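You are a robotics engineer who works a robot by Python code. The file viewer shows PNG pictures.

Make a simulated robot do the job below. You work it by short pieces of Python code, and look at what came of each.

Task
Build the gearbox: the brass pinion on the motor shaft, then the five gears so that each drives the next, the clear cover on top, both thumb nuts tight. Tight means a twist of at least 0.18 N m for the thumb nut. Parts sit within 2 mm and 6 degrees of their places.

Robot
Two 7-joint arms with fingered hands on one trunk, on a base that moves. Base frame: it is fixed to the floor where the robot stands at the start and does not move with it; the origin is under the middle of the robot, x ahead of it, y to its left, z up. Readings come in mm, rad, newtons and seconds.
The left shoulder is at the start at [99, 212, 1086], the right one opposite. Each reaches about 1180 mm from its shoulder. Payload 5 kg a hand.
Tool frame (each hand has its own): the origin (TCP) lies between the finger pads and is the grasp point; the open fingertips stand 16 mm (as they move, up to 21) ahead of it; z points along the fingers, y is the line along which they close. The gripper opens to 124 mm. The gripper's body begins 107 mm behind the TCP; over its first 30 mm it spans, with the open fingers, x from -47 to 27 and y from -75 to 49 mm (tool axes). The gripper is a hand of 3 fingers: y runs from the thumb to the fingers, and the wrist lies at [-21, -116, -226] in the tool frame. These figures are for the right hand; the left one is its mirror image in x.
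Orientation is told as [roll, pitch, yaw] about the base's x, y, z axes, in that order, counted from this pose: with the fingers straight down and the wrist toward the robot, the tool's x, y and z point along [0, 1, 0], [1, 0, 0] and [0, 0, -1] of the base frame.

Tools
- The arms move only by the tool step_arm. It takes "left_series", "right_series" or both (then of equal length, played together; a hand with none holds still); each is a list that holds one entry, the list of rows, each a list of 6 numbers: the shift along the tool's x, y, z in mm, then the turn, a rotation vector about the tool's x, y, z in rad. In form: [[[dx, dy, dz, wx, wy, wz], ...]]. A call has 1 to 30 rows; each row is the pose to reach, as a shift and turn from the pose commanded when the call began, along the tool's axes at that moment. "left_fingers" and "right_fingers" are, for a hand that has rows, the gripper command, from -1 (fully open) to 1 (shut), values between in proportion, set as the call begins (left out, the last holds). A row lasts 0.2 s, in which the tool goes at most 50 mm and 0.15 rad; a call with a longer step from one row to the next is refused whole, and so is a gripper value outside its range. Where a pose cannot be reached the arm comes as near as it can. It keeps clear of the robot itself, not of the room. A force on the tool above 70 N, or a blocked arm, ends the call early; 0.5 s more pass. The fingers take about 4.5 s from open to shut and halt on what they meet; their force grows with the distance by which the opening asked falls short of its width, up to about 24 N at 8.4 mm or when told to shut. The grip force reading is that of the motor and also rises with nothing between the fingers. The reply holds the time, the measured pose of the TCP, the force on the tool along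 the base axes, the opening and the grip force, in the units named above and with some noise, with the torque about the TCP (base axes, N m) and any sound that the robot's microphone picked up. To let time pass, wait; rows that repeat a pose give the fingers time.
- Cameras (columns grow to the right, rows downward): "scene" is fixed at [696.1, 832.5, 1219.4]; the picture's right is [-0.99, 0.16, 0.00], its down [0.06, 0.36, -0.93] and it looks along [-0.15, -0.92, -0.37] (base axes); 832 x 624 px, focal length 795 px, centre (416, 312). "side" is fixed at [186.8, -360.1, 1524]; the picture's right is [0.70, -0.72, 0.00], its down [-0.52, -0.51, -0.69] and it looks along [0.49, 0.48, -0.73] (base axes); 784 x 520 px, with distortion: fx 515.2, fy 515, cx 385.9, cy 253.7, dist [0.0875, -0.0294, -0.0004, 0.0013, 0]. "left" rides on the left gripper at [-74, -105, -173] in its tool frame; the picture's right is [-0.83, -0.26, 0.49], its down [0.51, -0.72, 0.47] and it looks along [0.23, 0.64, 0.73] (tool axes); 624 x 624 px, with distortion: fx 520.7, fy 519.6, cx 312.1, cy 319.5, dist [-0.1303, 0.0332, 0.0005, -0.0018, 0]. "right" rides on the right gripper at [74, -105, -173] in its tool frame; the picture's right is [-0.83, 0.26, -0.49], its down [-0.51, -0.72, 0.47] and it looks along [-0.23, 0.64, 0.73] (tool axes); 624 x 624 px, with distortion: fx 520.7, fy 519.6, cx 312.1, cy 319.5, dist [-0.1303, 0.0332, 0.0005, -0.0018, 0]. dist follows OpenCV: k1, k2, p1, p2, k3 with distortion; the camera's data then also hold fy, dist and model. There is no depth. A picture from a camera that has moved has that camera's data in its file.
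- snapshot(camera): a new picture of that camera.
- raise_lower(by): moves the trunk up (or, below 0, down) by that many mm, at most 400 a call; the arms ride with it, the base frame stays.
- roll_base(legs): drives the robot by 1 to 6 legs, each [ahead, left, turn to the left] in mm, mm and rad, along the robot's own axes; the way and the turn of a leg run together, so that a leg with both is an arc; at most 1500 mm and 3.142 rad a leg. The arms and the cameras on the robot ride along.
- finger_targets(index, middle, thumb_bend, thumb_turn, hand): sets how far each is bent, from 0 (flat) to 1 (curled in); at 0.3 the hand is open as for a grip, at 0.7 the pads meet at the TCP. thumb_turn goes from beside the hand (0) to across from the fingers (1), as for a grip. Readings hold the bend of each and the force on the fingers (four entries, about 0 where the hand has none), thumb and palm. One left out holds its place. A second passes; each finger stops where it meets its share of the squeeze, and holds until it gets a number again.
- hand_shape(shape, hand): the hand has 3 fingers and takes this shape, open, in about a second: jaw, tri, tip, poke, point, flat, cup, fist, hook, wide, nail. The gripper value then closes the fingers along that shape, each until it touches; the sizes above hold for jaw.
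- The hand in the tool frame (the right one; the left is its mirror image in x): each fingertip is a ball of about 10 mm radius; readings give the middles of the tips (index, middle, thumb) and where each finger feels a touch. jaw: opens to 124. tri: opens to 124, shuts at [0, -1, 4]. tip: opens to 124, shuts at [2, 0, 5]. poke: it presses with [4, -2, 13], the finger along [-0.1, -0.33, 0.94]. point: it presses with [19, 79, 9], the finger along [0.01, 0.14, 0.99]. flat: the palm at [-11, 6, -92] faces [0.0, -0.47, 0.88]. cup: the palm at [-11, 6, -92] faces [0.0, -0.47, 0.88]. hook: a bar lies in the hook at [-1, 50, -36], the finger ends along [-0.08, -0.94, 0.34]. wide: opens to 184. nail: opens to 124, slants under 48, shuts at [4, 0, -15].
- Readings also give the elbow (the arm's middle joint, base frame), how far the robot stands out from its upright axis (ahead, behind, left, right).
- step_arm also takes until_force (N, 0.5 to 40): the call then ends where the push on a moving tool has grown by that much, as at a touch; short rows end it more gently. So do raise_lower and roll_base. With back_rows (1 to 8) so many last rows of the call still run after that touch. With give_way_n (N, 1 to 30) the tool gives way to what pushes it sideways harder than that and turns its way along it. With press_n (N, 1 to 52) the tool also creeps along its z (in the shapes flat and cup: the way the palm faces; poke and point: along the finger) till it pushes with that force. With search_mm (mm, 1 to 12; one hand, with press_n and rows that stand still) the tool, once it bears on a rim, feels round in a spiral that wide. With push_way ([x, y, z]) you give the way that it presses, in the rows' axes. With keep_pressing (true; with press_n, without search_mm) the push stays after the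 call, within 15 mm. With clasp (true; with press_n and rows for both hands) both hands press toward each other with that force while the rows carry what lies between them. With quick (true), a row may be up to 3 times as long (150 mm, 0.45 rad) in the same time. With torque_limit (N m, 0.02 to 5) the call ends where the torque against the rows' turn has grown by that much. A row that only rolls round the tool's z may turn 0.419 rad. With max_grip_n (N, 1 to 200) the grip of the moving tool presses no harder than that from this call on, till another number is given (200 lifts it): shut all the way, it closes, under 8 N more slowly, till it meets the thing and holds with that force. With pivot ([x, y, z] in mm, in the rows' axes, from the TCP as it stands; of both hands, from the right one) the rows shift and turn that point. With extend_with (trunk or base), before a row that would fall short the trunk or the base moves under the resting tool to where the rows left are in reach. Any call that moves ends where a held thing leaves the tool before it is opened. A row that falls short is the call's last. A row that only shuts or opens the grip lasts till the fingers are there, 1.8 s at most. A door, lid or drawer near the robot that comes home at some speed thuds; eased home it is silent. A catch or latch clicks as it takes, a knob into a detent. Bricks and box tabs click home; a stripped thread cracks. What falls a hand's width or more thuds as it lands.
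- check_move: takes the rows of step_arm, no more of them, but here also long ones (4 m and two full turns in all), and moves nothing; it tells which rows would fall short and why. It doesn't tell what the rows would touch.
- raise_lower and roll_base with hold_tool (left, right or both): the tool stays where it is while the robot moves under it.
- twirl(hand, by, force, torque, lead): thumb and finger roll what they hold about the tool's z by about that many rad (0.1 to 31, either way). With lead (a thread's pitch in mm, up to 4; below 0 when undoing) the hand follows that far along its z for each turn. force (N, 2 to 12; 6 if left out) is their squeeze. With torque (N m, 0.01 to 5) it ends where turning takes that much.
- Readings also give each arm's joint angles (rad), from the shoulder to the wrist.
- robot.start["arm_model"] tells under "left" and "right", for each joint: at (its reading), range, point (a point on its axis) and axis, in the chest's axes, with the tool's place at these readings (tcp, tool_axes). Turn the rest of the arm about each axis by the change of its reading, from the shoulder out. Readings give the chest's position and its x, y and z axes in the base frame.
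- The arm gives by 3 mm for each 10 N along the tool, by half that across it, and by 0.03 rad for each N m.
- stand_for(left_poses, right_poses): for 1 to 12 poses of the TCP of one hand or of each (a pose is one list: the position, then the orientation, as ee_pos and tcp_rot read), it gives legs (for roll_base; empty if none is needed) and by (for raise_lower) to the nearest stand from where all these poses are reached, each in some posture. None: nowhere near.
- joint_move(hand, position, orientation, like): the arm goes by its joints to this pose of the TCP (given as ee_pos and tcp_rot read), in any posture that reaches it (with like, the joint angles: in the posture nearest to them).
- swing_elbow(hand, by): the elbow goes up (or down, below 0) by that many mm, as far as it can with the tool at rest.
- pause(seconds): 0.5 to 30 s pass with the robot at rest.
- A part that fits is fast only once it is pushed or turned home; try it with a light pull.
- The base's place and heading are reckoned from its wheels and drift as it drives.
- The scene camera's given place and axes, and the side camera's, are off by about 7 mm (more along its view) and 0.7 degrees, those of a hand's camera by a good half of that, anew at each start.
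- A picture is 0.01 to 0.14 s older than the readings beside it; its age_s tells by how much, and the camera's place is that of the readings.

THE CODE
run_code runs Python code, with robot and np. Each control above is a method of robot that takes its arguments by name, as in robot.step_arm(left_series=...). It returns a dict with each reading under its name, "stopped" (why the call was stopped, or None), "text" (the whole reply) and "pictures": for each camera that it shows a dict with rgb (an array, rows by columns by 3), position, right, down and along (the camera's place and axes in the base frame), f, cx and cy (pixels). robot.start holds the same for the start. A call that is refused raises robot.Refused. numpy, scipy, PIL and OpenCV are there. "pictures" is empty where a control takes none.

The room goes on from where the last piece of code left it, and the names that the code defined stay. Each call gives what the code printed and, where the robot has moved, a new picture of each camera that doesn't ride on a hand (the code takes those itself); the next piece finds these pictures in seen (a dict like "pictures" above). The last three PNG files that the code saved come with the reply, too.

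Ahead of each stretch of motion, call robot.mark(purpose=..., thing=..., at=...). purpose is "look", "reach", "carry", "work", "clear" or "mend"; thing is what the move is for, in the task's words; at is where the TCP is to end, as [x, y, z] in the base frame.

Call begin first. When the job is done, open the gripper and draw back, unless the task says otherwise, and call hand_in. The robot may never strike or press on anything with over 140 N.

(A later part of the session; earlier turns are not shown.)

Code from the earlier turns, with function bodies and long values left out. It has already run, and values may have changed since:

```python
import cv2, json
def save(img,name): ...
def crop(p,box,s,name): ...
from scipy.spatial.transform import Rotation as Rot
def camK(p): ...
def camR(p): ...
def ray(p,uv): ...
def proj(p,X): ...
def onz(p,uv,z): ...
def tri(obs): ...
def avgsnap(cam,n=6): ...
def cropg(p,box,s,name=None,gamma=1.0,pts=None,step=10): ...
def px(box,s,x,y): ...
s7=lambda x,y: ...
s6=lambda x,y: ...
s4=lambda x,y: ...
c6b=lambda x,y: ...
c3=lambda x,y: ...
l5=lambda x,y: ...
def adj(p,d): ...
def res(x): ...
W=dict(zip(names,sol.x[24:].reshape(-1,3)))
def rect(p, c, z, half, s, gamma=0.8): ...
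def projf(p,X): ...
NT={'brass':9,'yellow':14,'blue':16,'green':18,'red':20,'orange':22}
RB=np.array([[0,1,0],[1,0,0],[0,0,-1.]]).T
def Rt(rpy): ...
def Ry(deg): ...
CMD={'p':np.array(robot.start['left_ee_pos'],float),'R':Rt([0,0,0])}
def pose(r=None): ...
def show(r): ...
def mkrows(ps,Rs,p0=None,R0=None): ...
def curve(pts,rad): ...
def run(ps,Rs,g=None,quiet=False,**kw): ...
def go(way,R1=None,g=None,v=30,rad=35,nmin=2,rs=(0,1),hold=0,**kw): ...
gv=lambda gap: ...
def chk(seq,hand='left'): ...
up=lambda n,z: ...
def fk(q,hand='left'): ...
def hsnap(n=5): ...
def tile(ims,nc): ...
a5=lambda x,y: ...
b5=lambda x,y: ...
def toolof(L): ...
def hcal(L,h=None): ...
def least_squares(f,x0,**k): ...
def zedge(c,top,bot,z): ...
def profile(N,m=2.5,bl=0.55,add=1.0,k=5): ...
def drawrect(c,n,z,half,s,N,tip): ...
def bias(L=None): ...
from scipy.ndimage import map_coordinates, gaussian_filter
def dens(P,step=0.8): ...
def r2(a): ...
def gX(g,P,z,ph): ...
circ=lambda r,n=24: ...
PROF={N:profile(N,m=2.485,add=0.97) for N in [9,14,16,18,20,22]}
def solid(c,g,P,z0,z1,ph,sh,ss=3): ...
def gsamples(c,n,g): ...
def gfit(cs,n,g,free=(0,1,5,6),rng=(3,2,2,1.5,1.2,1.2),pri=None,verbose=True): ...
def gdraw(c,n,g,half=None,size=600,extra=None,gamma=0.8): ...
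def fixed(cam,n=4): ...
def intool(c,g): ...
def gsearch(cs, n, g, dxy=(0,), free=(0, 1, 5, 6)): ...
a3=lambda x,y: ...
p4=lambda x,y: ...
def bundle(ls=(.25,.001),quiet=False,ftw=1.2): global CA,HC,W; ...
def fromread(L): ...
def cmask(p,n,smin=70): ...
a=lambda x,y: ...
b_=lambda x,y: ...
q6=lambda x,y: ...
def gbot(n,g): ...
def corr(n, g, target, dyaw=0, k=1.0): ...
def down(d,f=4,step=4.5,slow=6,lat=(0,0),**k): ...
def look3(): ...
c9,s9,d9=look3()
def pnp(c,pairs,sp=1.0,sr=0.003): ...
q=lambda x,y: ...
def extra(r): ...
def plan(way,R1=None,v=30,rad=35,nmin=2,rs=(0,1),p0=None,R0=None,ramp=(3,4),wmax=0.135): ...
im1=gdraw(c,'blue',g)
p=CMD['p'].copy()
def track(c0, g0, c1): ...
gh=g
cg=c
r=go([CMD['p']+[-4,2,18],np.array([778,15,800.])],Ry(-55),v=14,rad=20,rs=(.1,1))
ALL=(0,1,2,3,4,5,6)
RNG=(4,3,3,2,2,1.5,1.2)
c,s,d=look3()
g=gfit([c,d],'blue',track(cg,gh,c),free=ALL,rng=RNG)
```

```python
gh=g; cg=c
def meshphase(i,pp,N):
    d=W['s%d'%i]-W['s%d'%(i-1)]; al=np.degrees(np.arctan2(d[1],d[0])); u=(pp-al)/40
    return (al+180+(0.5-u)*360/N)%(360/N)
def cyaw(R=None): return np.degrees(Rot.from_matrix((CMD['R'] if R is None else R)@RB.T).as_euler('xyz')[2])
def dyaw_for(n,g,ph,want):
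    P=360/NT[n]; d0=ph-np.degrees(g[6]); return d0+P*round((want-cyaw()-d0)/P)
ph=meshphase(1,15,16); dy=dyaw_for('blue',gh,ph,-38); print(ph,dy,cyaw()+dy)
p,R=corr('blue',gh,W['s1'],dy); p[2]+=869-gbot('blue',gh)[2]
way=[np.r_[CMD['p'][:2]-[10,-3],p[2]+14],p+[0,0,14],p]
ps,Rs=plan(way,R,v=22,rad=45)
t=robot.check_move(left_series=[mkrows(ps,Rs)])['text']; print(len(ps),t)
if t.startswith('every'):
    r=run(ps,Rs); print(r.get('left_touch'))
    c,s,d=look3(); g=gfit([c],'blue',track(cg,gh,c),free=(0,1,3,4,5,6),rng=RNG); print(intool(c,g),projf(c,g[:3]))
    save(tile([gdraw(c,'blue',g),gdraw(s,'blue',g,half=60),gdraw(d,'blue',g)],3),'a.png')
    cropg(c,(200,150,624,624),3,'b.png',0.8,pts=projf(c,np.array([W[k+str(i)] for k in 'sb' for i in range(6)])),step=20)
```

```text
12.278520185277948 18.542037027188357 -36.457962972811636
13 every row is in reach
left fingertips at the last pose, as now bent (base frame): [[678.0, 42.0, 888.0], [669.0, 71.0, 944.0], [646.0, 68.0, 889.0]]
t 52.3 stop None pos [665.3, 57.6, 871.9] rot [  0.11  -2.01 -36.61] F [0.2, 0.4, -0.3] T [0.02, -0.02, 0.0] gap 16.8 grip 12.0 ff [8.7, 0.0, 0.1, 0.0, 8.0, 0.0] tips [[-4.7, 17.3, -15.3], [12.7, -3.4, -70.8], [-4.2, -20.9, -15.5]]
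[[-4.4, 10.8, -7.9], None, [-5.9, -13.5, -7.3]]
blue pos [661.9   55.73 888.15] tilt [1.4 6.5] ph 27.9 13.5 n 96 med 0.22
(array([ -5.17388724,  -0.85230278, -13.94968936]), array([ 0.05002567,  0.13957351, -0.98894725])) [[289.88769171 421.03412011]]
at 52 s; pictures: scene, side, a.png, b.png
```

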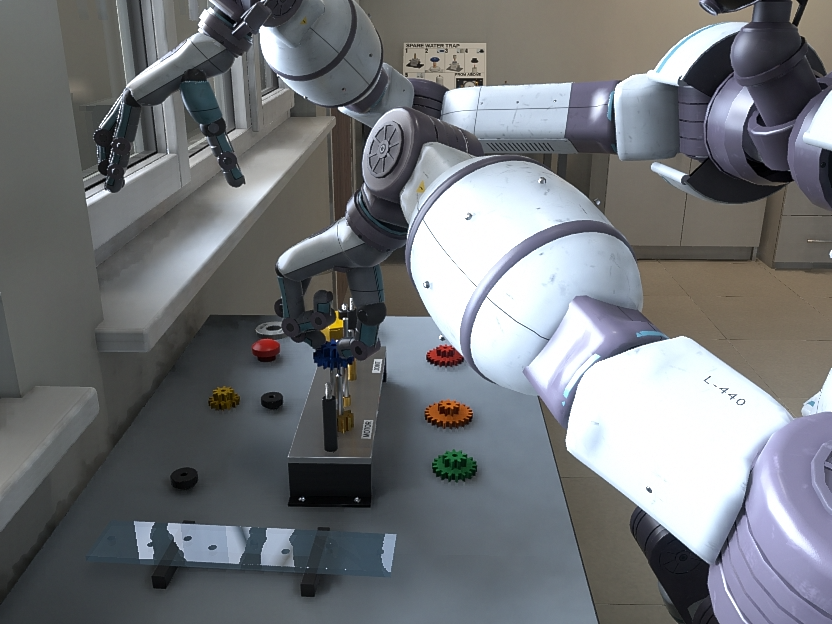

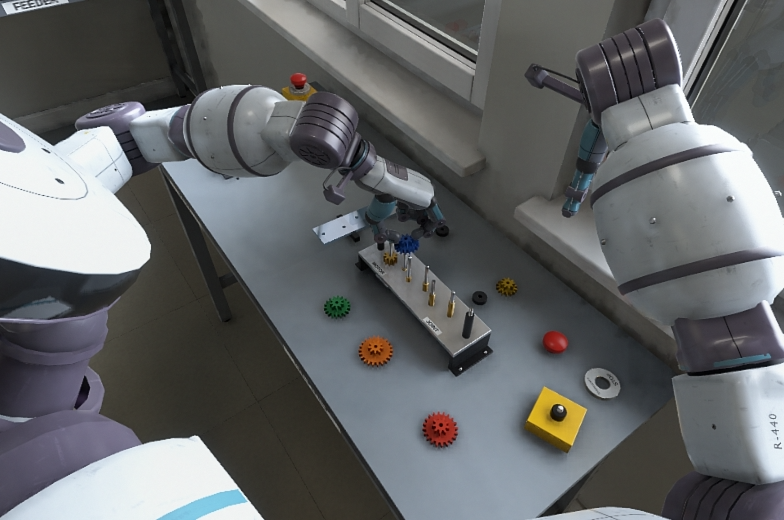

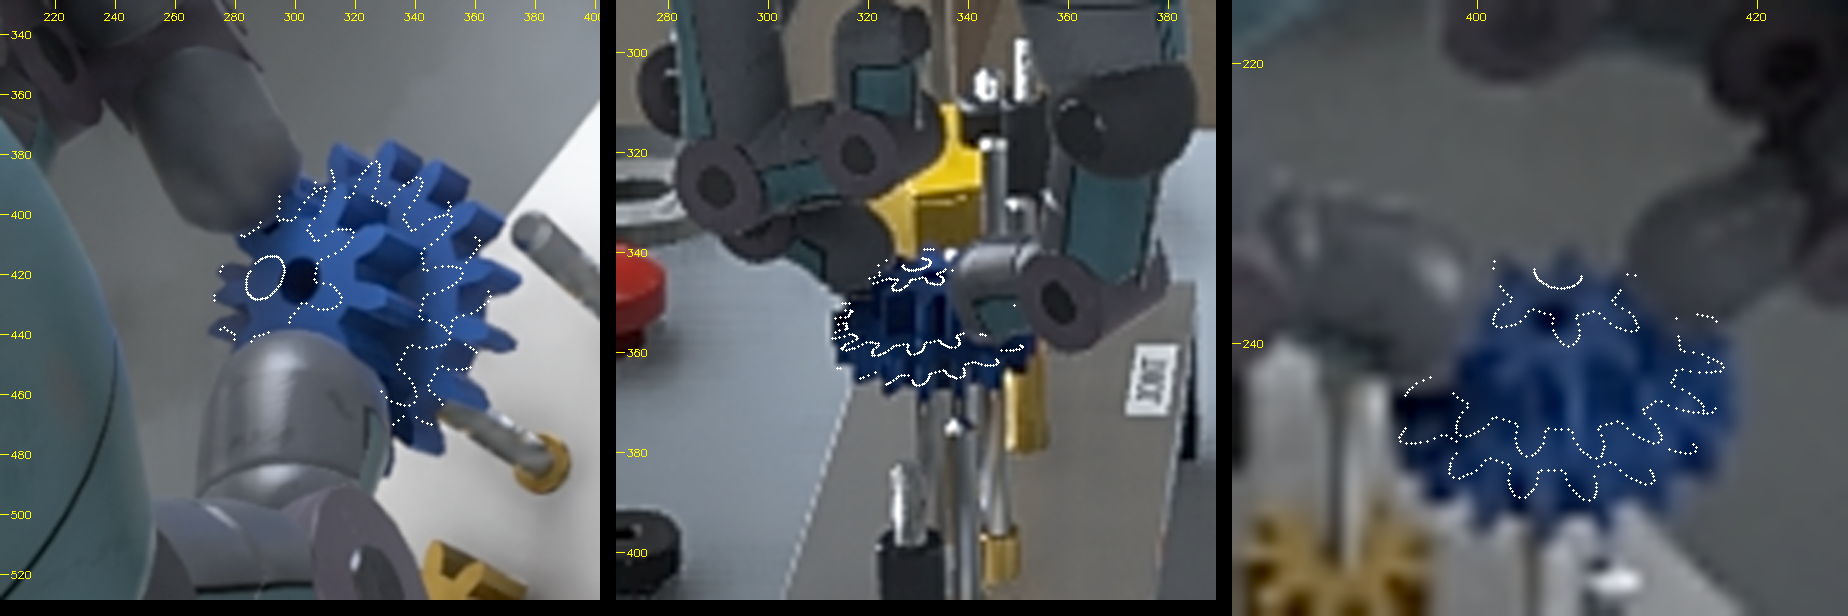

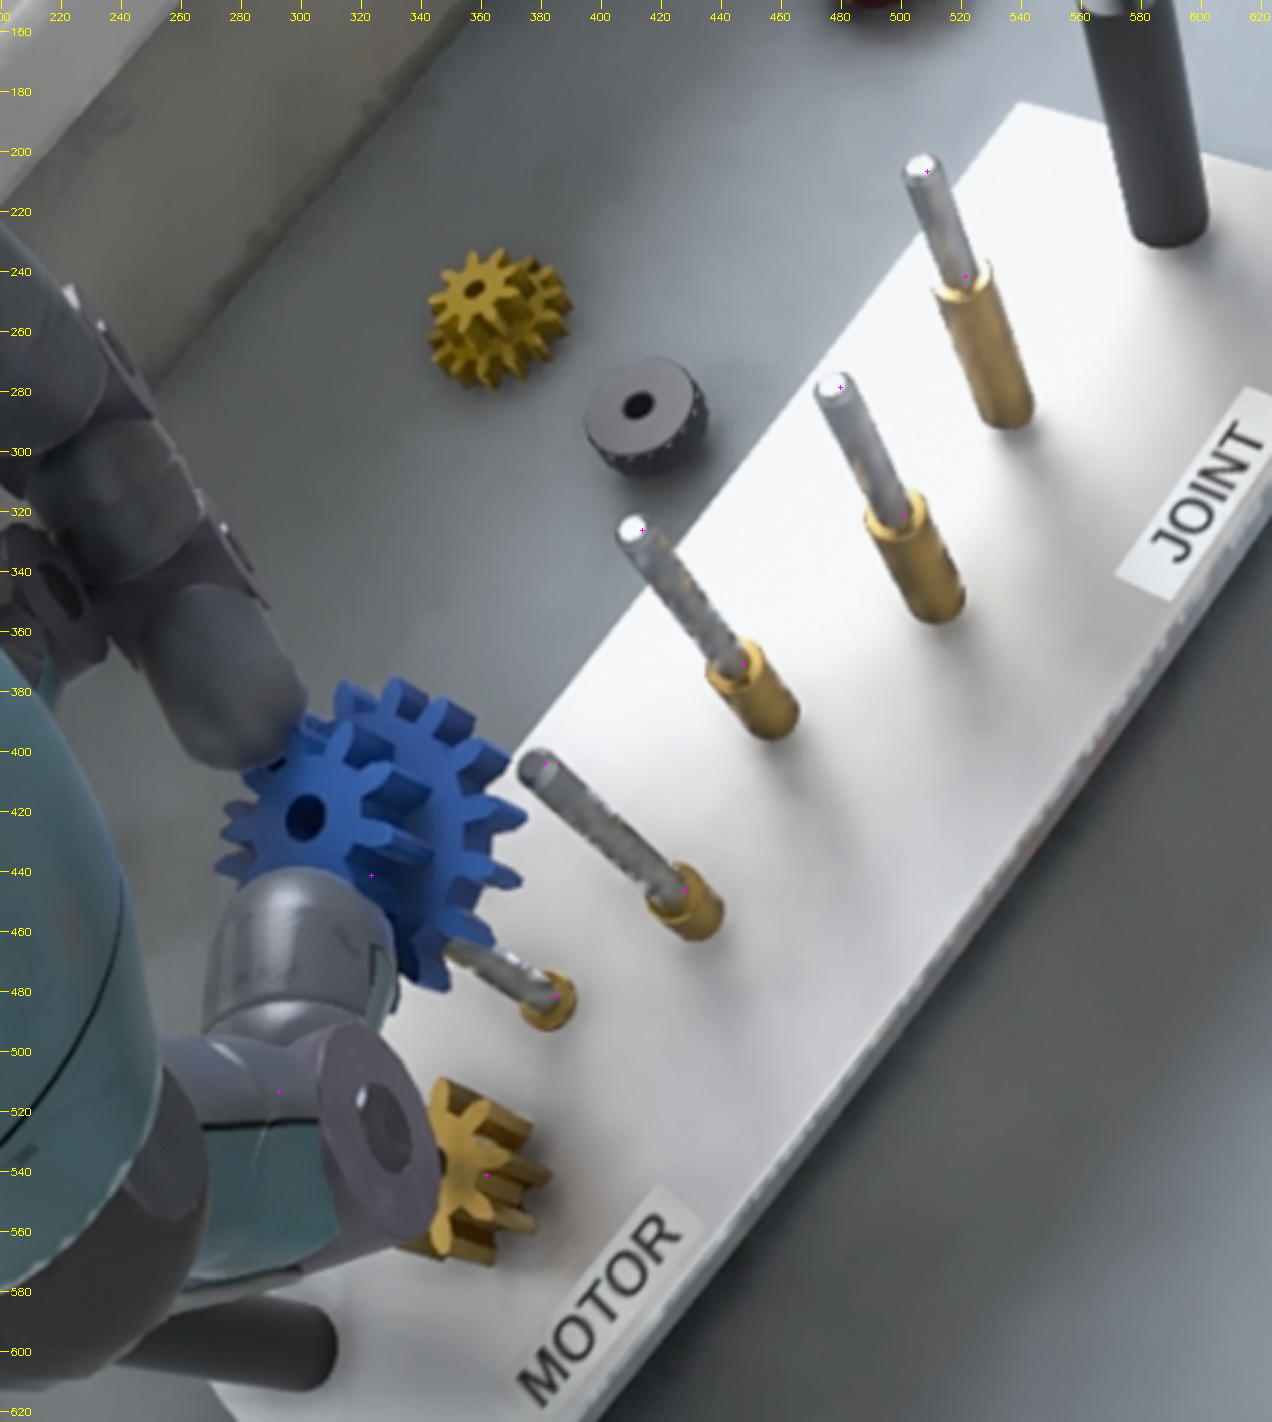

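```python
q=lambda x,y:px((200,150),3,x,y)
prs=[('s2',q(535,766)),('s3',q(632,527)),('s4',q(833,384)),('s5',q(921,165)),('b1',q(547,999)),('b2',q(674,891)),('b3',q(735,667)),('b4',q(896,514)),('b5',q(962,280)),('nut2',q(638,404)),('yellow',q(474,289)),('cB2',q(1021,101))]
cp=pnp(c,prs); PRS={'L12':(c,prs),'L9':(c9,None)}
X=tri([(cp,q(306,817)),(d,(405.2,238.1))]); print(X)
def gsearch6(cs,n,g,tilts=np.arange(-15,15.1,5)):
    g=np.array(g,float); ims=[]
    for c in cs:
        im=gaussian_filter(c['rgb'].astype(float),(0.7,0.7,0)); ims.append((np.gradient(im,axis=1),np.gradient(im,axis=0),cv2.dilate(cmask(c,n).astype(np.uint8),np.ones((3,3)))))
    def sc(h,P,z,ph):
        Q,Nn=P; s=0
        for c,(gx,gy,cm) in zip(cs,ims):
            uv=projf(c,gX(h,Q,z,ph)); T=projf(c,gX(h,Q+0.05*Nn@r2(np.pi/2).T,z,ph))-uv; T/=np.linalg.norm(T,axis=1)[:,None]
            i=np.clip(uv[:,1].round().astype(int),0,cm.shape[0]-1); j=np.clip(uv[:,0].round().astype(int),0,cm.shape[1]-1)
            s+=(np.minimum(np.linalg.norm(gx[i,j]*T[:,1:]-gy[i,j]*T[:,:1],axis=1),18)*cm[i,j]).sum()
        return s
    D9=dens(PROF[9]); DN=dens(PROF[NT[n]]); best=(-1,None)
    for a_ in tilts:
        for b_ in tilts:
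            h=g.copy(); h[3:5]+=np.radians([a_,b_])
            a=np.radians(np.arange(0,40,2.5)); v=[sc(h,D9,0,x) for x in a]; h[5]=a[np.argmax(v)]; s=max(v)
            a=np.arange(14)/14*2*np.pi/NT[n]; v=[sc(h,DN,-11,x)+sc(h,DN,-18,x) for x in a]; h[6]=a[np.argmax(v)]; s+=max(v)
            if s>best[0]: best=(s,h)
    return best[1]
g=gsearch6([cp],'blue',np.r_[X[0],0,0,0,0],np.arange(-16,16.1,4))
g1=gfit([cp],'blue',g,free=ALL); g=gfit([cp,s,d],'blue',g,free=ALL); print(intool(c,g),gbot('blue',g)-W['s1'],gbot('blue',g1)-W['s1'])
gbr=gsearch([cp],'brass',np.r_[W['s0'][:2],817.6,0,0,0,0],free=(2,5))
save(tile([gdraw(cp,'blue',g),gdraw(s,'blue',g,extra=[W['s1']]),gdraw(d,'blue',g)],3),'a.png')
```

```text
pnp [ 0.16 -0.75 -2.21] [-2.7  1.1  1.2] [-0.2 -0.6  0.5  0.5 -0.1  0.4  0.2  1.  -0.4 -0.2  0.4  0.6  0.3 -0.6
  0.   0.4 -0.6 -1.7 -0.   0.2  0.1 -0.2 -0.1 -0. ]
(array([657.11310014,  52.84880225, 885.68002436]), [0.1879517703856545, 0.1879517703856538])
blue pos [658.44  52.84 883.89] tilt [-6.9 -2.2] ph 33.1 13.4 n 370 med 0.24
blue pos [658.19  52.89 884.22] tilt [-7.  -2.1] ph 33.1 13.3 n 981 med 0.24
(array([ -9.67455408,  -2.26411309, -10.0699072 ]), array([ 0.07845979, -0.06919784, -0.99451281])) [-2.16757436 -4.60919268  2.11944141] [-1.89124891 -4.60315008  1.79052786]
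brass pos [655.81  85.93 817.51] tilt [0. 0.] ph 14.1 0.0 n 141 med 0.28
at 52 s; pictures: a.png
```

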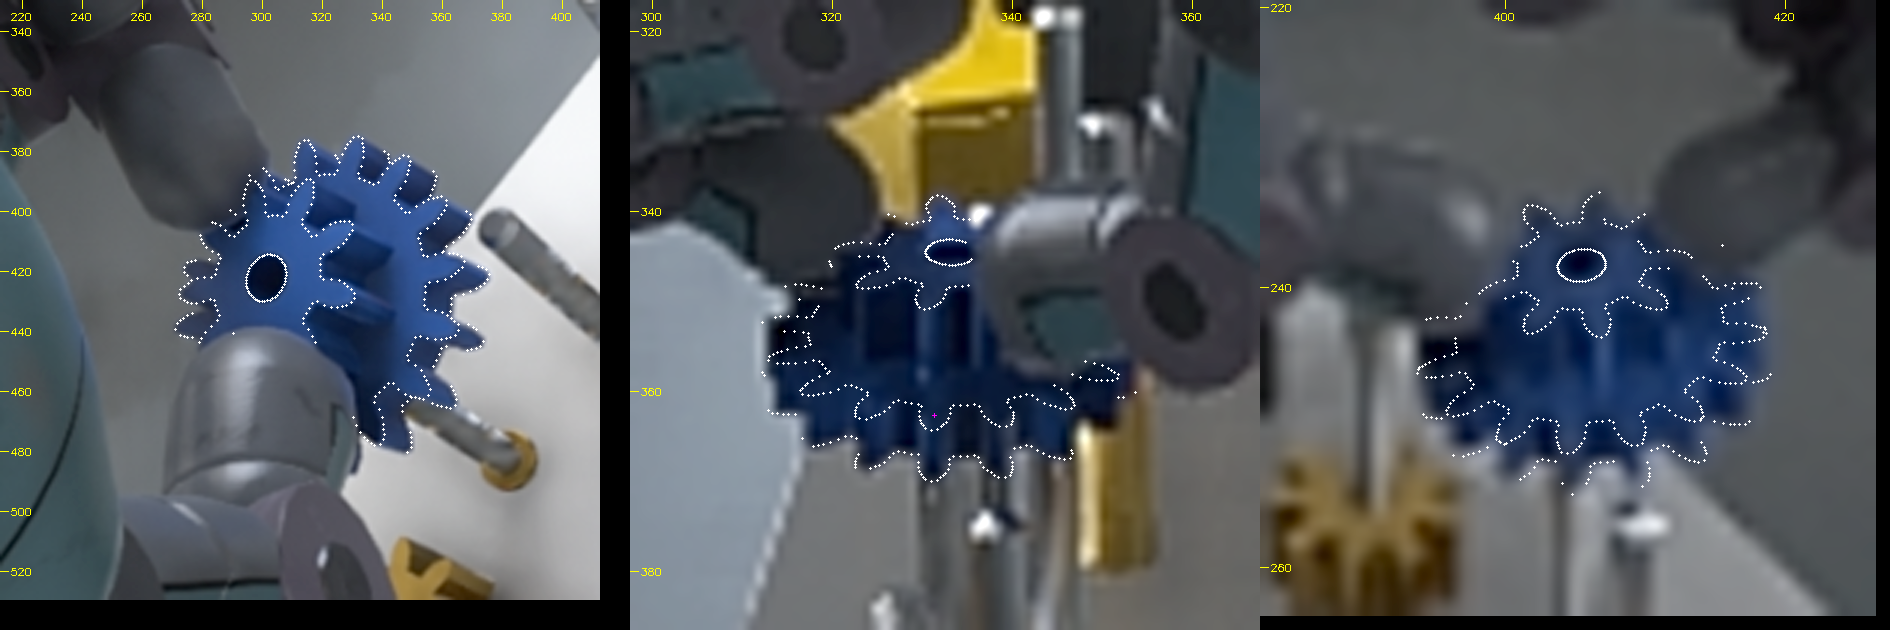

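```python
def patchtrack(c0,prs,c1,hw=9,srch=9):
    # follow hand-picked landmarks from picture c0 (located) into picture c1 (predicted pose)
    out=[]; A=cv2.cvtColor(c0['rgb'],cv2.COLOR_RGB2LAB).astype(np.float32); B=cv2.cvtColor(c1['rgb'],cv2.COLOR_RGB2LAB).astype(np.float32)
    for n,uv in prs:
        X=W[n] if isinstance(n,str) else n
        E=np.array([X,X+[2,0,0],X+[0,2,0]]); u0=projf(c0,E); u0+=np.array(uv)-u0[0]; u1=projf(c1,E)
        if not(hw+3<u1[0,0]<620-hw and hw+3<u1[0,1]<620-hw): continue
        k=4; M=cv2.getAffineTransform(((u1-u1[0]+hw)*k).astype(np.float32),u0.astype(np.float32))
        T=cv2.warpAffine(A,M,(2*hw*k+1,)*2,flags=cv2.INTER_LINEAR|cv2.WARP_INVERSE_MAP,borderMode=cv2.BORDER_REPLICATE)
        M1=np.array([[1/k,0,u1[0,0]-hw-srch],[0,1/k,u1[0,1]-hw-srch]]); S=cv2.warpAffine(B,M1,(2*(hw+srch)*k+1,)*2,flags=cv2.INTER_LINEAR|cv2.WARP_INVERSE_MAP,borderMode=cv2.BORDER_REPLICATE)
        m=cv2.matchTemplate(S,T,cv2.TM_CCOEFF_NORMED); _,v,_,l=cv2.minMaxLoc(m)
        if v>0.88: out.append((n,tuple(u1[0]+np.array(l)/k-srch)))
    print('tracked',[n for n,_ in out]); return out
gh=g; cg=c; cpg=cp
p,R=corr('blue',gh,W['s1'],-0.5)
r=go([p+[0,0,1]],R,v=3,nmin=4); print(r.get('left_touch'))
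c,s,d=look3(); prs2=patchtrack(cpg,prs,c); cp=pnp(c,prs2)
def campart(c0,g0,c1):
    a=dict(t=c0['position'],Rt=camR(c0).T); b=dict(t=c1['position'],Rt=camR(c1).T); return track(a,g0,b)
g=gfit([cp],'blue',campart(cpg,gh,cp),free=ALL,rng=RNG); g=gfit([cp,s,d],'blue',g,free=ALL); print(intool(c,g),projf(cp,g[:3]),gbot('blue',g)-W['s1'])
save(tile([gdraw(cp,'blue',g),gdraw(s,'blue',g,extra=[W['s1']]),gdraw(d,'blue',g)],3),'a.png')
```

```text
t 53.5 stop None pos [668.0, 60.8, 873.5] rot [  4.18   3.84 -37.18] F [0.3, 0.1, -0.6] T [0.01, -0.03, -0.01] gap 16.5 grip 12.2 ff [8.7, 0.0, 0.0, 0.0, 8.0, 0.0] tips [[-4.7, 17.3, -15.3], [12.7, -3.4, -70.8], [-4.2, -20.9, -15.5]]
[[-4.3, 9.7, -7.9], None, [-5.8, -14.4, -7.8]]
tracked ['s2', 's3', 's4', 's5', 'b3', 'b4', 'b5', 'nut2', 'yellow', 'cB2']
pnp [-0.31 -0.01 -0.71] [-5.  -0.1  0.3] [-0.2 -0.2  0.4  0.5 -0.2  0.4  0.6  0.7  0.2 -0.4 -0.1  0.4 -0.6 -1.6
  0.   0.3 -0.  -0.1 -0.  -0.1]
blue pos [660.77  55.12 885.15] tilt [-0.1  0. ] ph 32.7 13.0 n 374 med 0.25
blue pos [660.48  55.12 885.55] tilt [-0.   0.1] ph 32.8 13.2 n 971 med 0.24
(array([ -9.83442853,  -2.72918186, -12.10891991]), array([ 0.07550663, -0.06864981, -0.99477935])) [[301.20618253 422.13127233]] [-0.56380578 -0.1866793   3.30275376]
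at 54 s; pictures: scene, side, a.png
```

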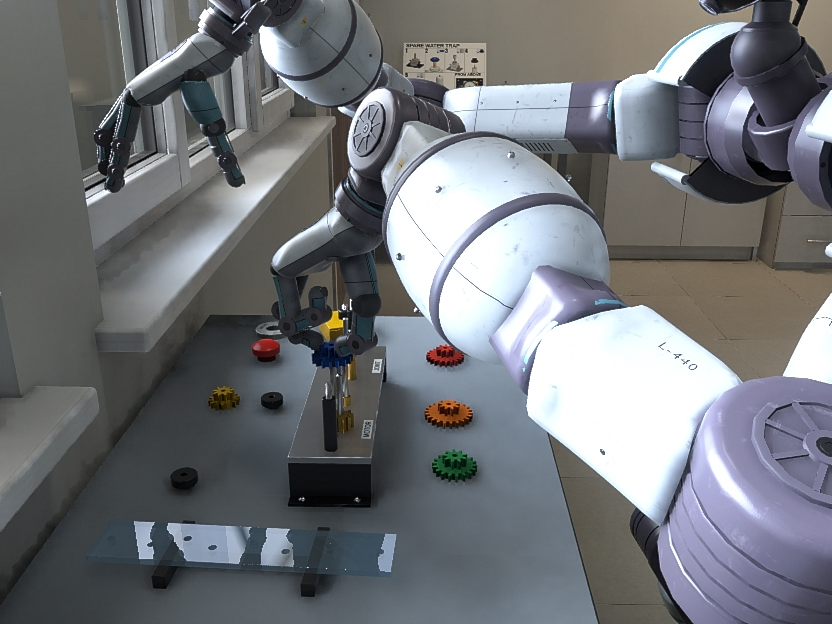

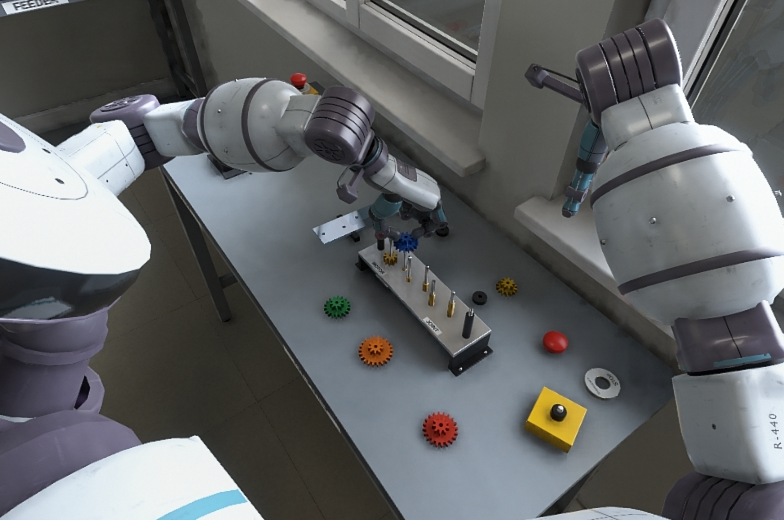

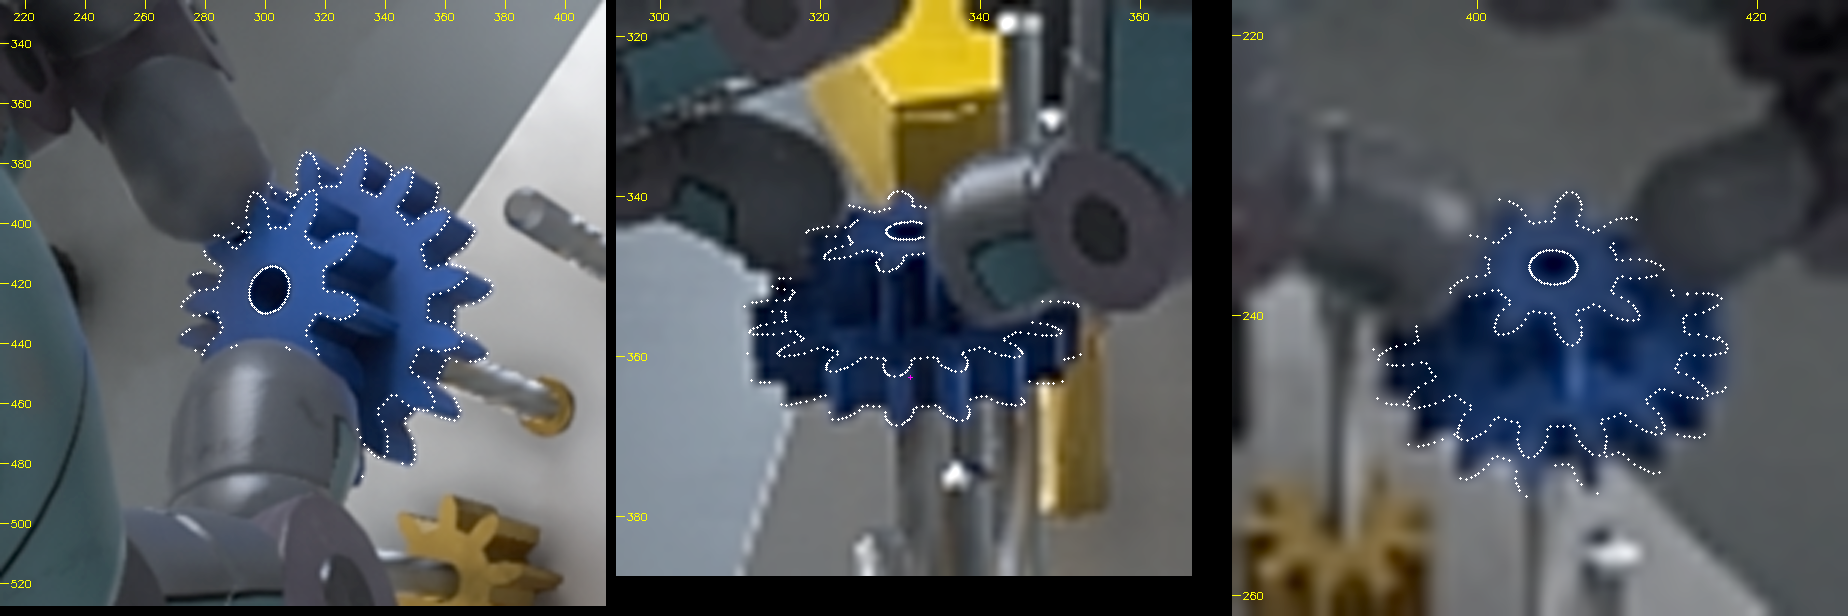

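```python
gh=g; cg=c; cpg=cp; prs=prs2
def insert(lat,depth,f=3.5,gap=3.3):
    p=CMD['p']+[lat[0],lat[1],0]
    zs=[0.3,1.3]+list(np.arange(2.8,gap+4,1.5)); z=zs[-1]
    for st in [2.5,3.5]+[4.8]*20:
        if z+st>depth-5: break
        z+=st; zs.append(z)
    zs+=list(np.linspace(z,depth,int(np.ceil((depth-z)/2.6))+1)[1:])
    return run([p-[0,0,z] for z in zs],[CMD['R']]*len(zs),until_force=f)
robot.mark(purpose='carry',thing='blue gear',at=[668.,61.,812.])
r=insert((0.45,0.2),61); print(r.get('left_touch'))
c,s,d=look3(); g=campart(cpg,gh,c); g[:2]=W['s1'][:2]
g=gfit([c],'blue',g,free=ALL,rng=RNG); print(intool(c,g),projf(c,g[:3]),gbot('blue',g)-W['b1'])
save(tile([gdraw(c,'blue',g,half=110),gdraw(s,'blue',g,extra=[W['s1']],half=60),gdraw(d,'blue',g,half=30)],3),'a.png')
```

```text
t 55.5 stop stopped in row 7 (left hand): the force on the tool changed by as much as was asked; the commanded pose now lies on the row's line, as far along as the tool got pos [668.7, 62.1, 869.7] rot [  4.18   3.84 -37.18] F [-0.5, 0.1, 0.0] T [-0.03, 0.0, -0.01] gap 17.0 grip 12.2 ff [9.6, 0.0, 0.1, 0.0, 9.4, 0.1] tips [[-4.7, 17.3, -15.3], [12.7, -3.4, -70.8], [-3.6, -21.2, -15.5]]
[[-4.4, 10.1, -8.6], None, [-8.0, -14.4, -8.4]]
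blue pos [662.21  55.04 882.07] tilt [0.2 2. ] ph 33.1 13.5 n 362 med 0.25
(array([ -8.8591108 ,  -2.58454423, -12.74152925]), array([ 0.09443607, -0.03941119, -0.99475052])) [[300.64625708 421.40601345]] [ 0.55696916 -0.18324024 62.80951468]
at 55 s; pictures: scene, side, a.png
```

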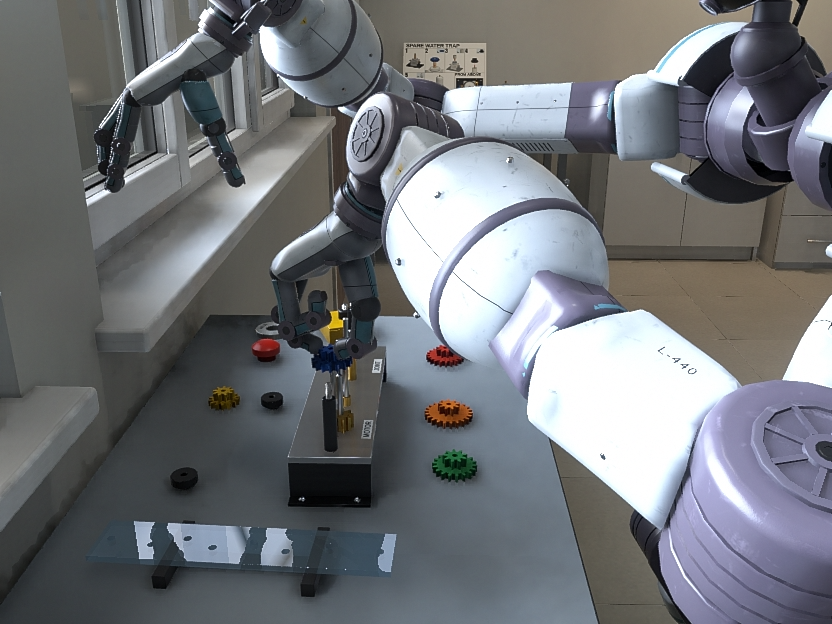

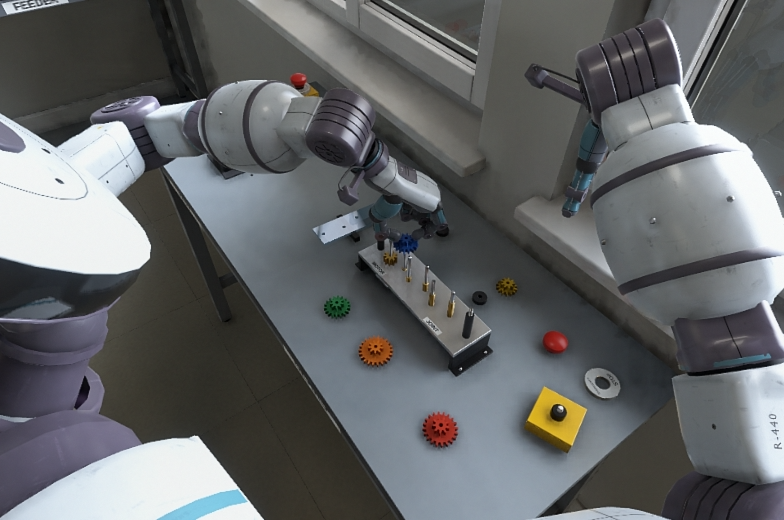

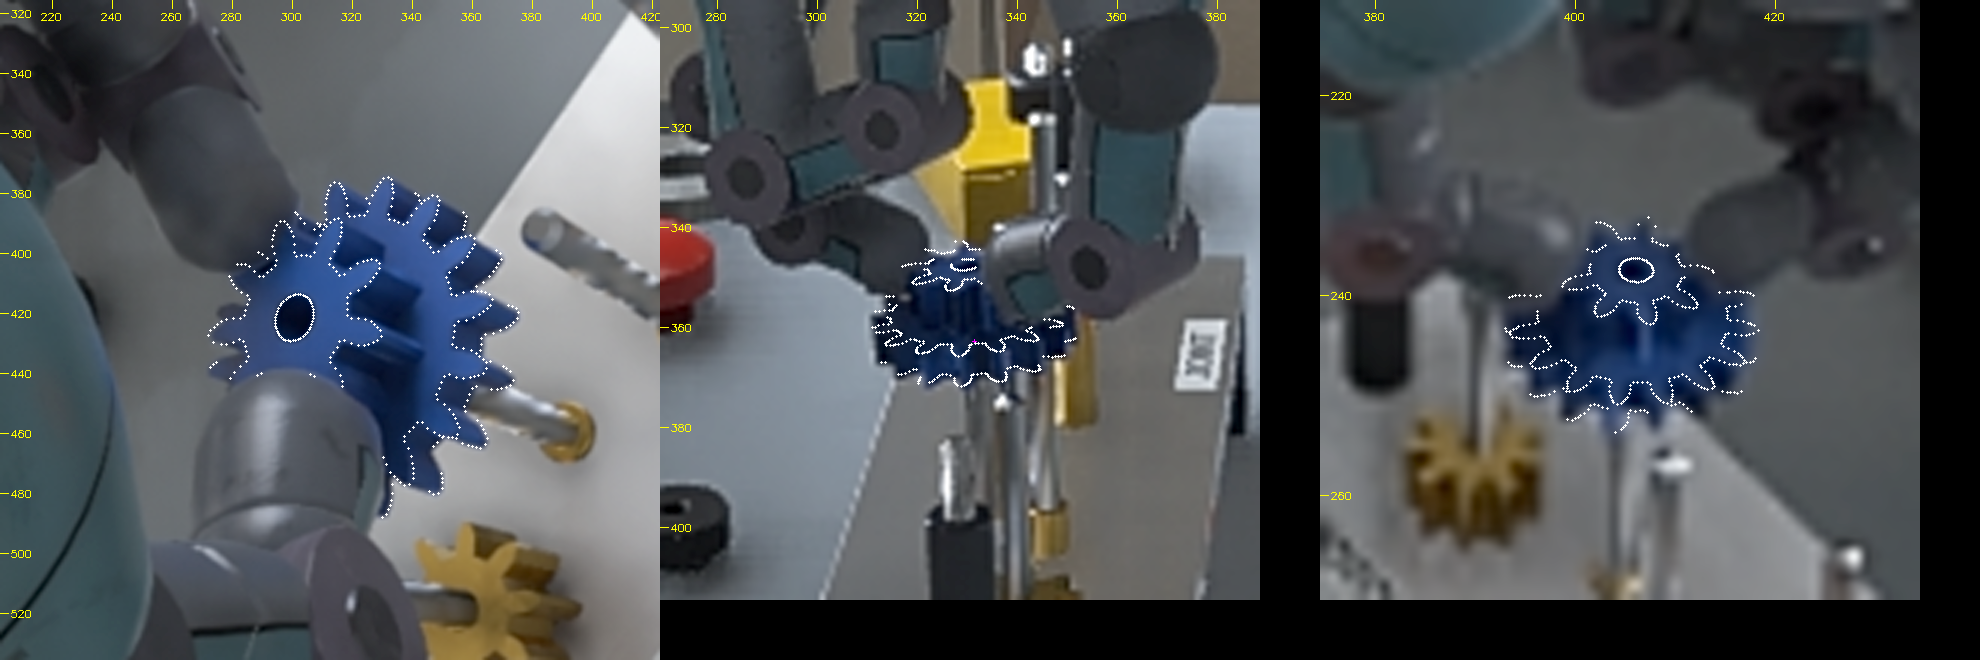

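```python
prs2=patchtrack(cpg,prs,c); cp=pnp(c,prs2)
g1=gfit([cp],'blue',campart(cpg,gh,cp),free=ALL,rng=RNG); g=gfit([cp,s,d],'blue',g1,free=ALL); print(gbot('blue',g)-W['s1'],gbot('blue',g1)-W['s1'])
g2=gfit([s,d],'blue',g,free=(0,1,2)); print(gbot('blue',g2)-W['s1'])
print(cp['position']-cpg['position'],c['position']-cg['position'])
E=[W['s1']+[0,0,-z] for z in range(0,64,9)]+[W['b1'],W['s2'],W['b2'],W['s3'],W['b3']]+[W['s0']+[0,0,-z] for z in [30,46.6]]
cropg(cp,(320,300,480,550),5,'a.png',0.9,pts=projf(cp,np.array(E)));
```

```text
tracked ['s2', 's3', 's4', 's5', 'b3', 'b4', 'b5', 'nut2', 'yellow', 'cB2']
pnp [-0.55  1.03 -0.87] [-5.4  0.  -0.1] [-0.2 -0.2  0.3  0.4 -0.1  0.5  0.4  0.6  0.1 -0.5 -0.   0.8 -0.6 -1.6
  0.1  0.3  0.  -0.2 -0.1 -0.3]
blue pos [661.61  55.2  881.21] tilt [-0.   2.1] ph 33.1 13.5 n 361 med 0.26
blue pos [661.38  55.22 881.56] tilt [0.1 2.3] ph 33.2 13.8 n 981 med 0.24
[-0.37088573 -0.03657464 -0.67137987] [-0.05605365 -0.10838626 -1.02445115]
blue pos [661.38  55.67 881.7 ] tilt [0.1 2.3] ph 33.2 13.8 n 645 med 0.21
[-0.3739276   0.40908128 -0.53186611]
[ 0.76985495  0.04424414 -4.37088704] [ 1.00129956 -0.99515792 -4.20749136]
at 55 s; pictures: a.png
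```

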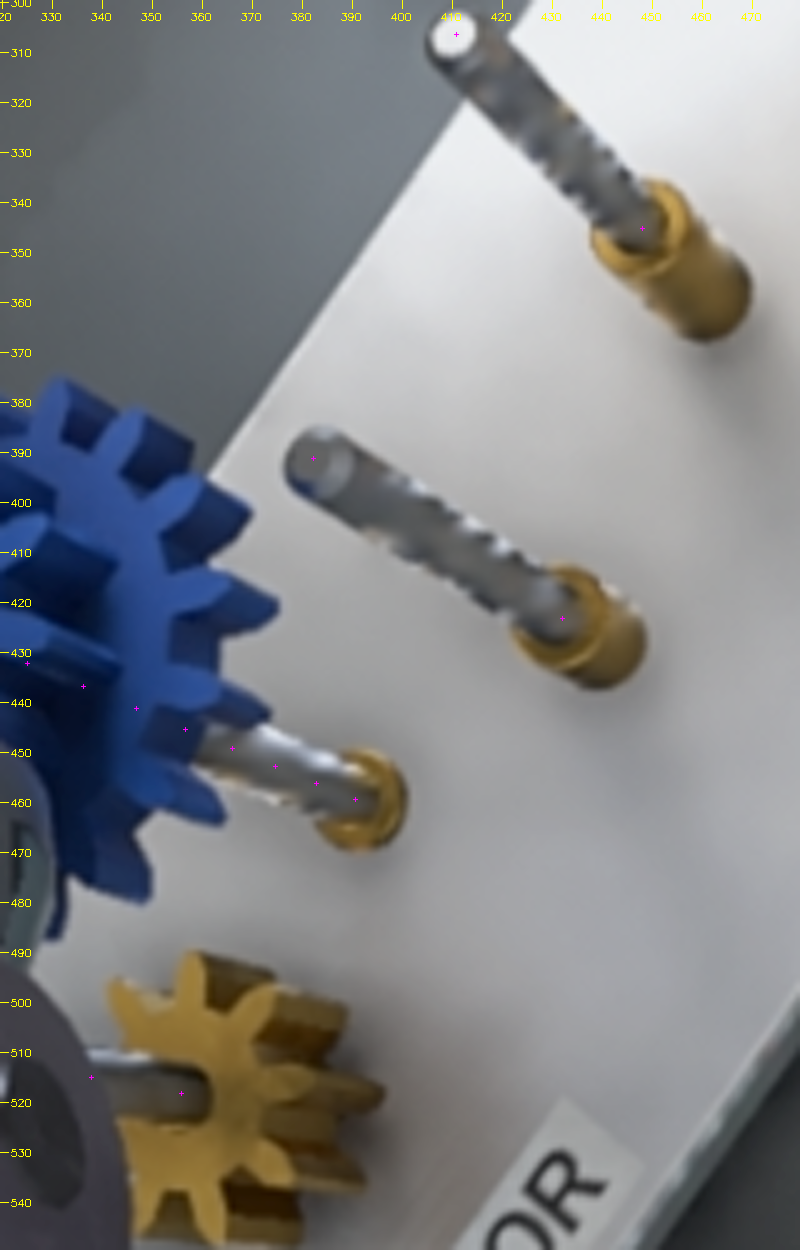

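```python
gh=g; cg=c; cpg=cp; prs=prs2
p=CMD['p']+[-0.7,0,0]
zs=[0,.6,1.5,2.7,4,5.5,7.5,10]
r=run([p-[0,0,z] for z in zs],[CMD['R']]*len(zs),until_force=5); print(r.get('left_touch'))
c,s,d=look3(); prs2=patchtrack(cpg,prs,c); cp=pnp(c,prs2)
g1=gfit([cp],'blue',campart(cpg,gh,cp),free=ALL,rng=RNG); g=gfit([cp,s,d],'blue',g1,free=ALL); print(intool(c,g),gbot('blue',g)-W['s1'],gbot('blue',g1)-W['s1'])
print(cp['position']-cpg['position'])
save(tile([gdraw(cp,'blue',g,half=110),gdraw(s,'blue',g,extra=[W['s1']],half=60),gdraw(d,'blue',g,half=30)],3),'a.png')
```

```text
t 57.6 stop None pos [668.5, 61.8, 858.9] rot [  4.18   3.84 -37.18] F [0.6, 0.7, 0.6] T [0.0, -0.01, -0.02] gap 17.0 grip 11.8 ff [9.7, 0.0, 0.1, 0.0, 9.3, 0.1] tips [[-4.7, 17.3, -15.3], [12.7, -3.4, -70.8], [-3.6, -21.2, -15.5]]
[[-3.8, 10.7, -8.9], None, [-7.6, -14.1, -8.7]]
tracked ['s2', 's3', 's4', 's5', 'b3', 'b4', 'b5', 'nut2', 'yellow', 'cB2']
pnp [-0.24  0.   -1.67] [-5.3  2.  -0.6] [-0.2 -0.2  0.5  0.5 -0.1  0.4  0.3  0.6  0.1 -0.7 -0.1  0.7 -0.6 -1.5
  0.1  0.4  0.2 -0.2 -0.1 -0.1]
blue pos [661.18  55.13 870.97] tilt [0.2 2.1] ph 32.8 13.2 n 366 med 0.26
blue pos [660.97  55.15 871.24] tilt [0.3 2.2] ph 33.1 13.3 n 928 med 0.25
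(array([-10.099193  ,  -2.52075152, -11.13286296]), array([ 0.09558729, -0.03459961, -0.99481955])) [ -0.73543208  -0.042969   -10.99066228] [ -0.49540902  -0.0904362  -11.2579315 ]
[ -0.58773408  -0.1260969  -10.20193607]
at 58 s; pictures: scene, side, a.png
```

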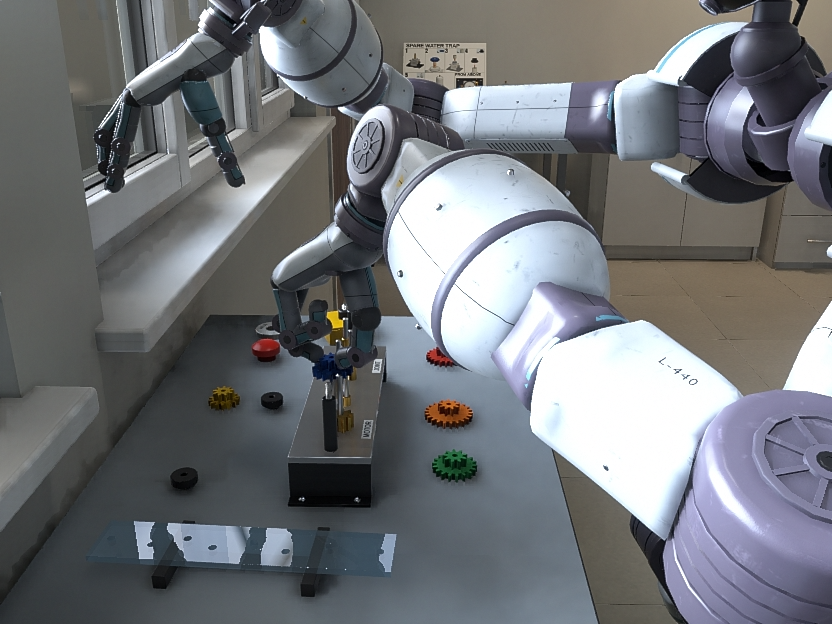

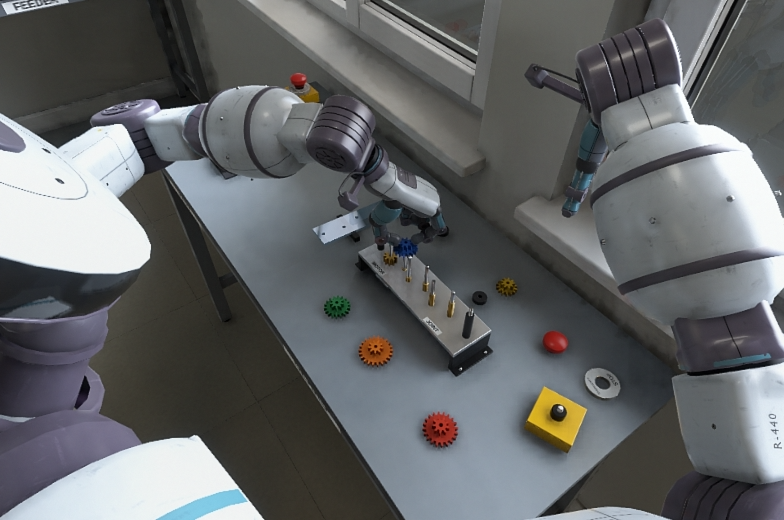

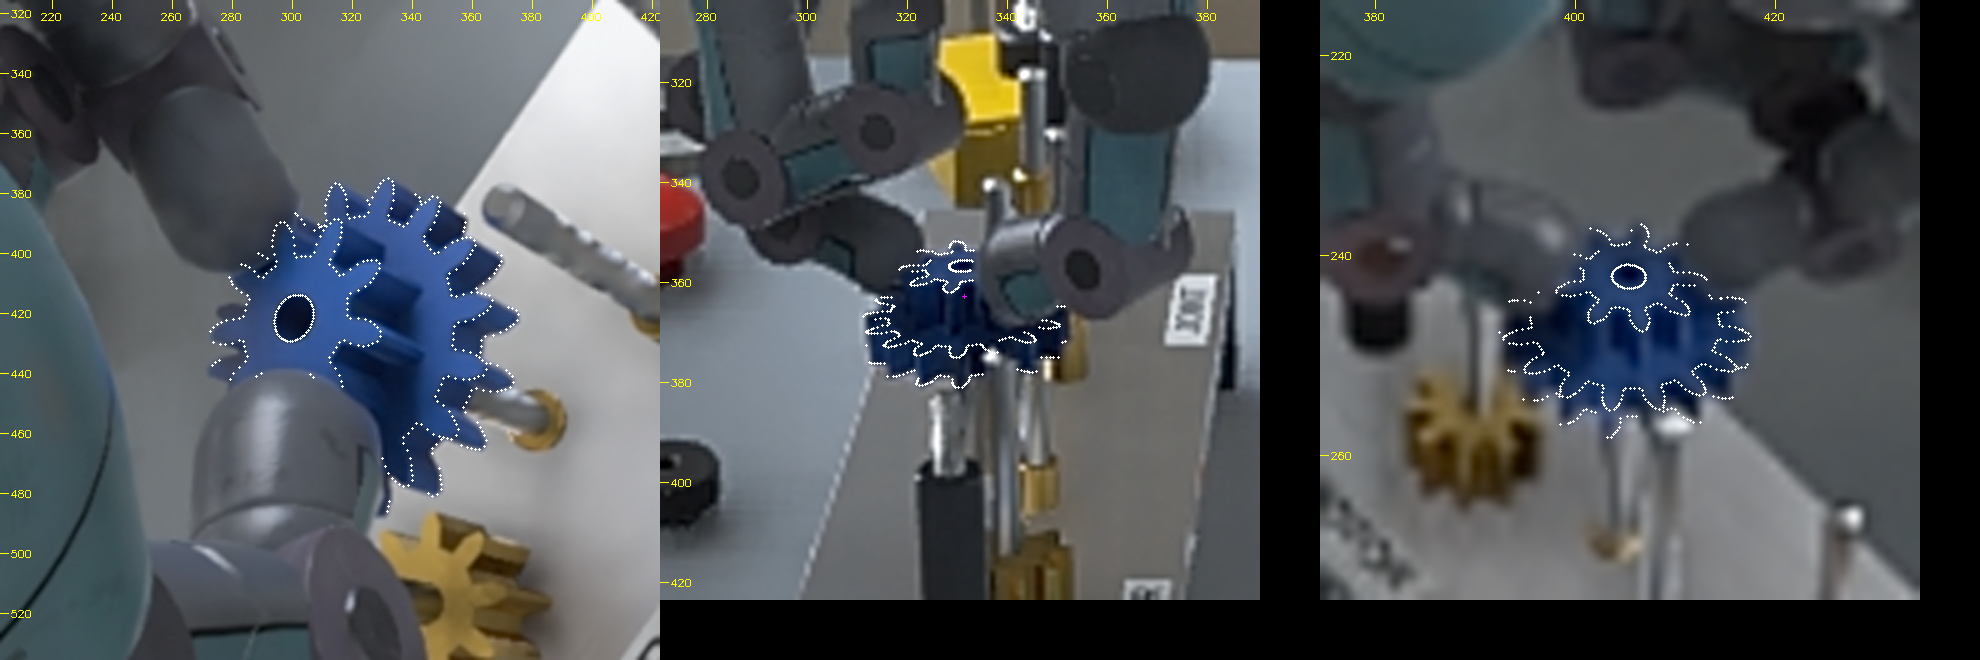

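```python
gh=g; cg=c; cpg=cp; prs=prs2
def slide(n,g,depth,dyaw=0,f=5,k=.8,lat=(0,0)):
    M=gX(g,np.zeros((1,2)),-12,0)[0]; w=np.array([-g[3]*k,-g[4]*k,np.radians(dyaw)])
    zs=[]; z=0
    for st in [1.5,3]+[4.8]*20:
        if z+st>depth-3: break
        z+=st; zs.append(z)
    zs+=list(np.linspace(z,depth,int(np.ceil((depth-z)/2.4))+1)[1:]); ps=[];Rs=[]
    for i,z in enumerate(zs):
        a=min(1,(i+1)/2); Q=Rot.from_rotvec(w*a).as_matrix(); ps.append(M+Q@(CMD['p']-M)+[lat[0]*a,lat[1]*a,-z]); Rs.append(Q@CMD['R'])
    return run(ps,Rs,until_force=f)
r=slide('blue',gh,48); print(r.get('left_touch'))
c,s,d=look3(); g=campart(cpg,gh,c); g[:2]=W['s1'][:2]; g[3:5]=0
g=gfit([c],'blue',g,free=ALL,rng=RNG); print(intool(c,g),projf(c,g[:3]),gbot('blue',g)-W['b1'])
save(tile([gdraw(c,'blue',g,half=110),gdraw(s,'blue',g,extra=[W['s1']],half=60),gdraw(d,'blue',g,half=30)],3),'a.png')
```

```text
t 60.7 stop None pos [667.7, 62.2, 810.9] rot [  5.1    2.35 -37.24] F [-1.8, 0.1, 0.9] T [0.01, 0.03, 0.0] gap 16.9 grip 12.2 ff [8.9, 0.1, 0.0, 0.0, 11.1, 0.0] tips [[-4.7, 17.3, -15.3], [12.7, -3.4, -70.8], [-3.0, -21.6, -15.9]]
[[-4.6, 9.5, -8.1], None, [-8.5, -15.4, -6.5]]
blue pos [661.37  55.17 823.81] tilt [-1.1  0.7] ph 31.2 11.2 n 276 med 0.24
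(array([ -8.20591889,  -2.3939619 , -12.35341303]), array([ 0.11071659, -0.04349697, -0.99289972])) [[299.65078398 422.11198516]] [ 0.14820538 -0.46422059  4.54152644]
at 61 s; pictures: scene, side, a.png
```

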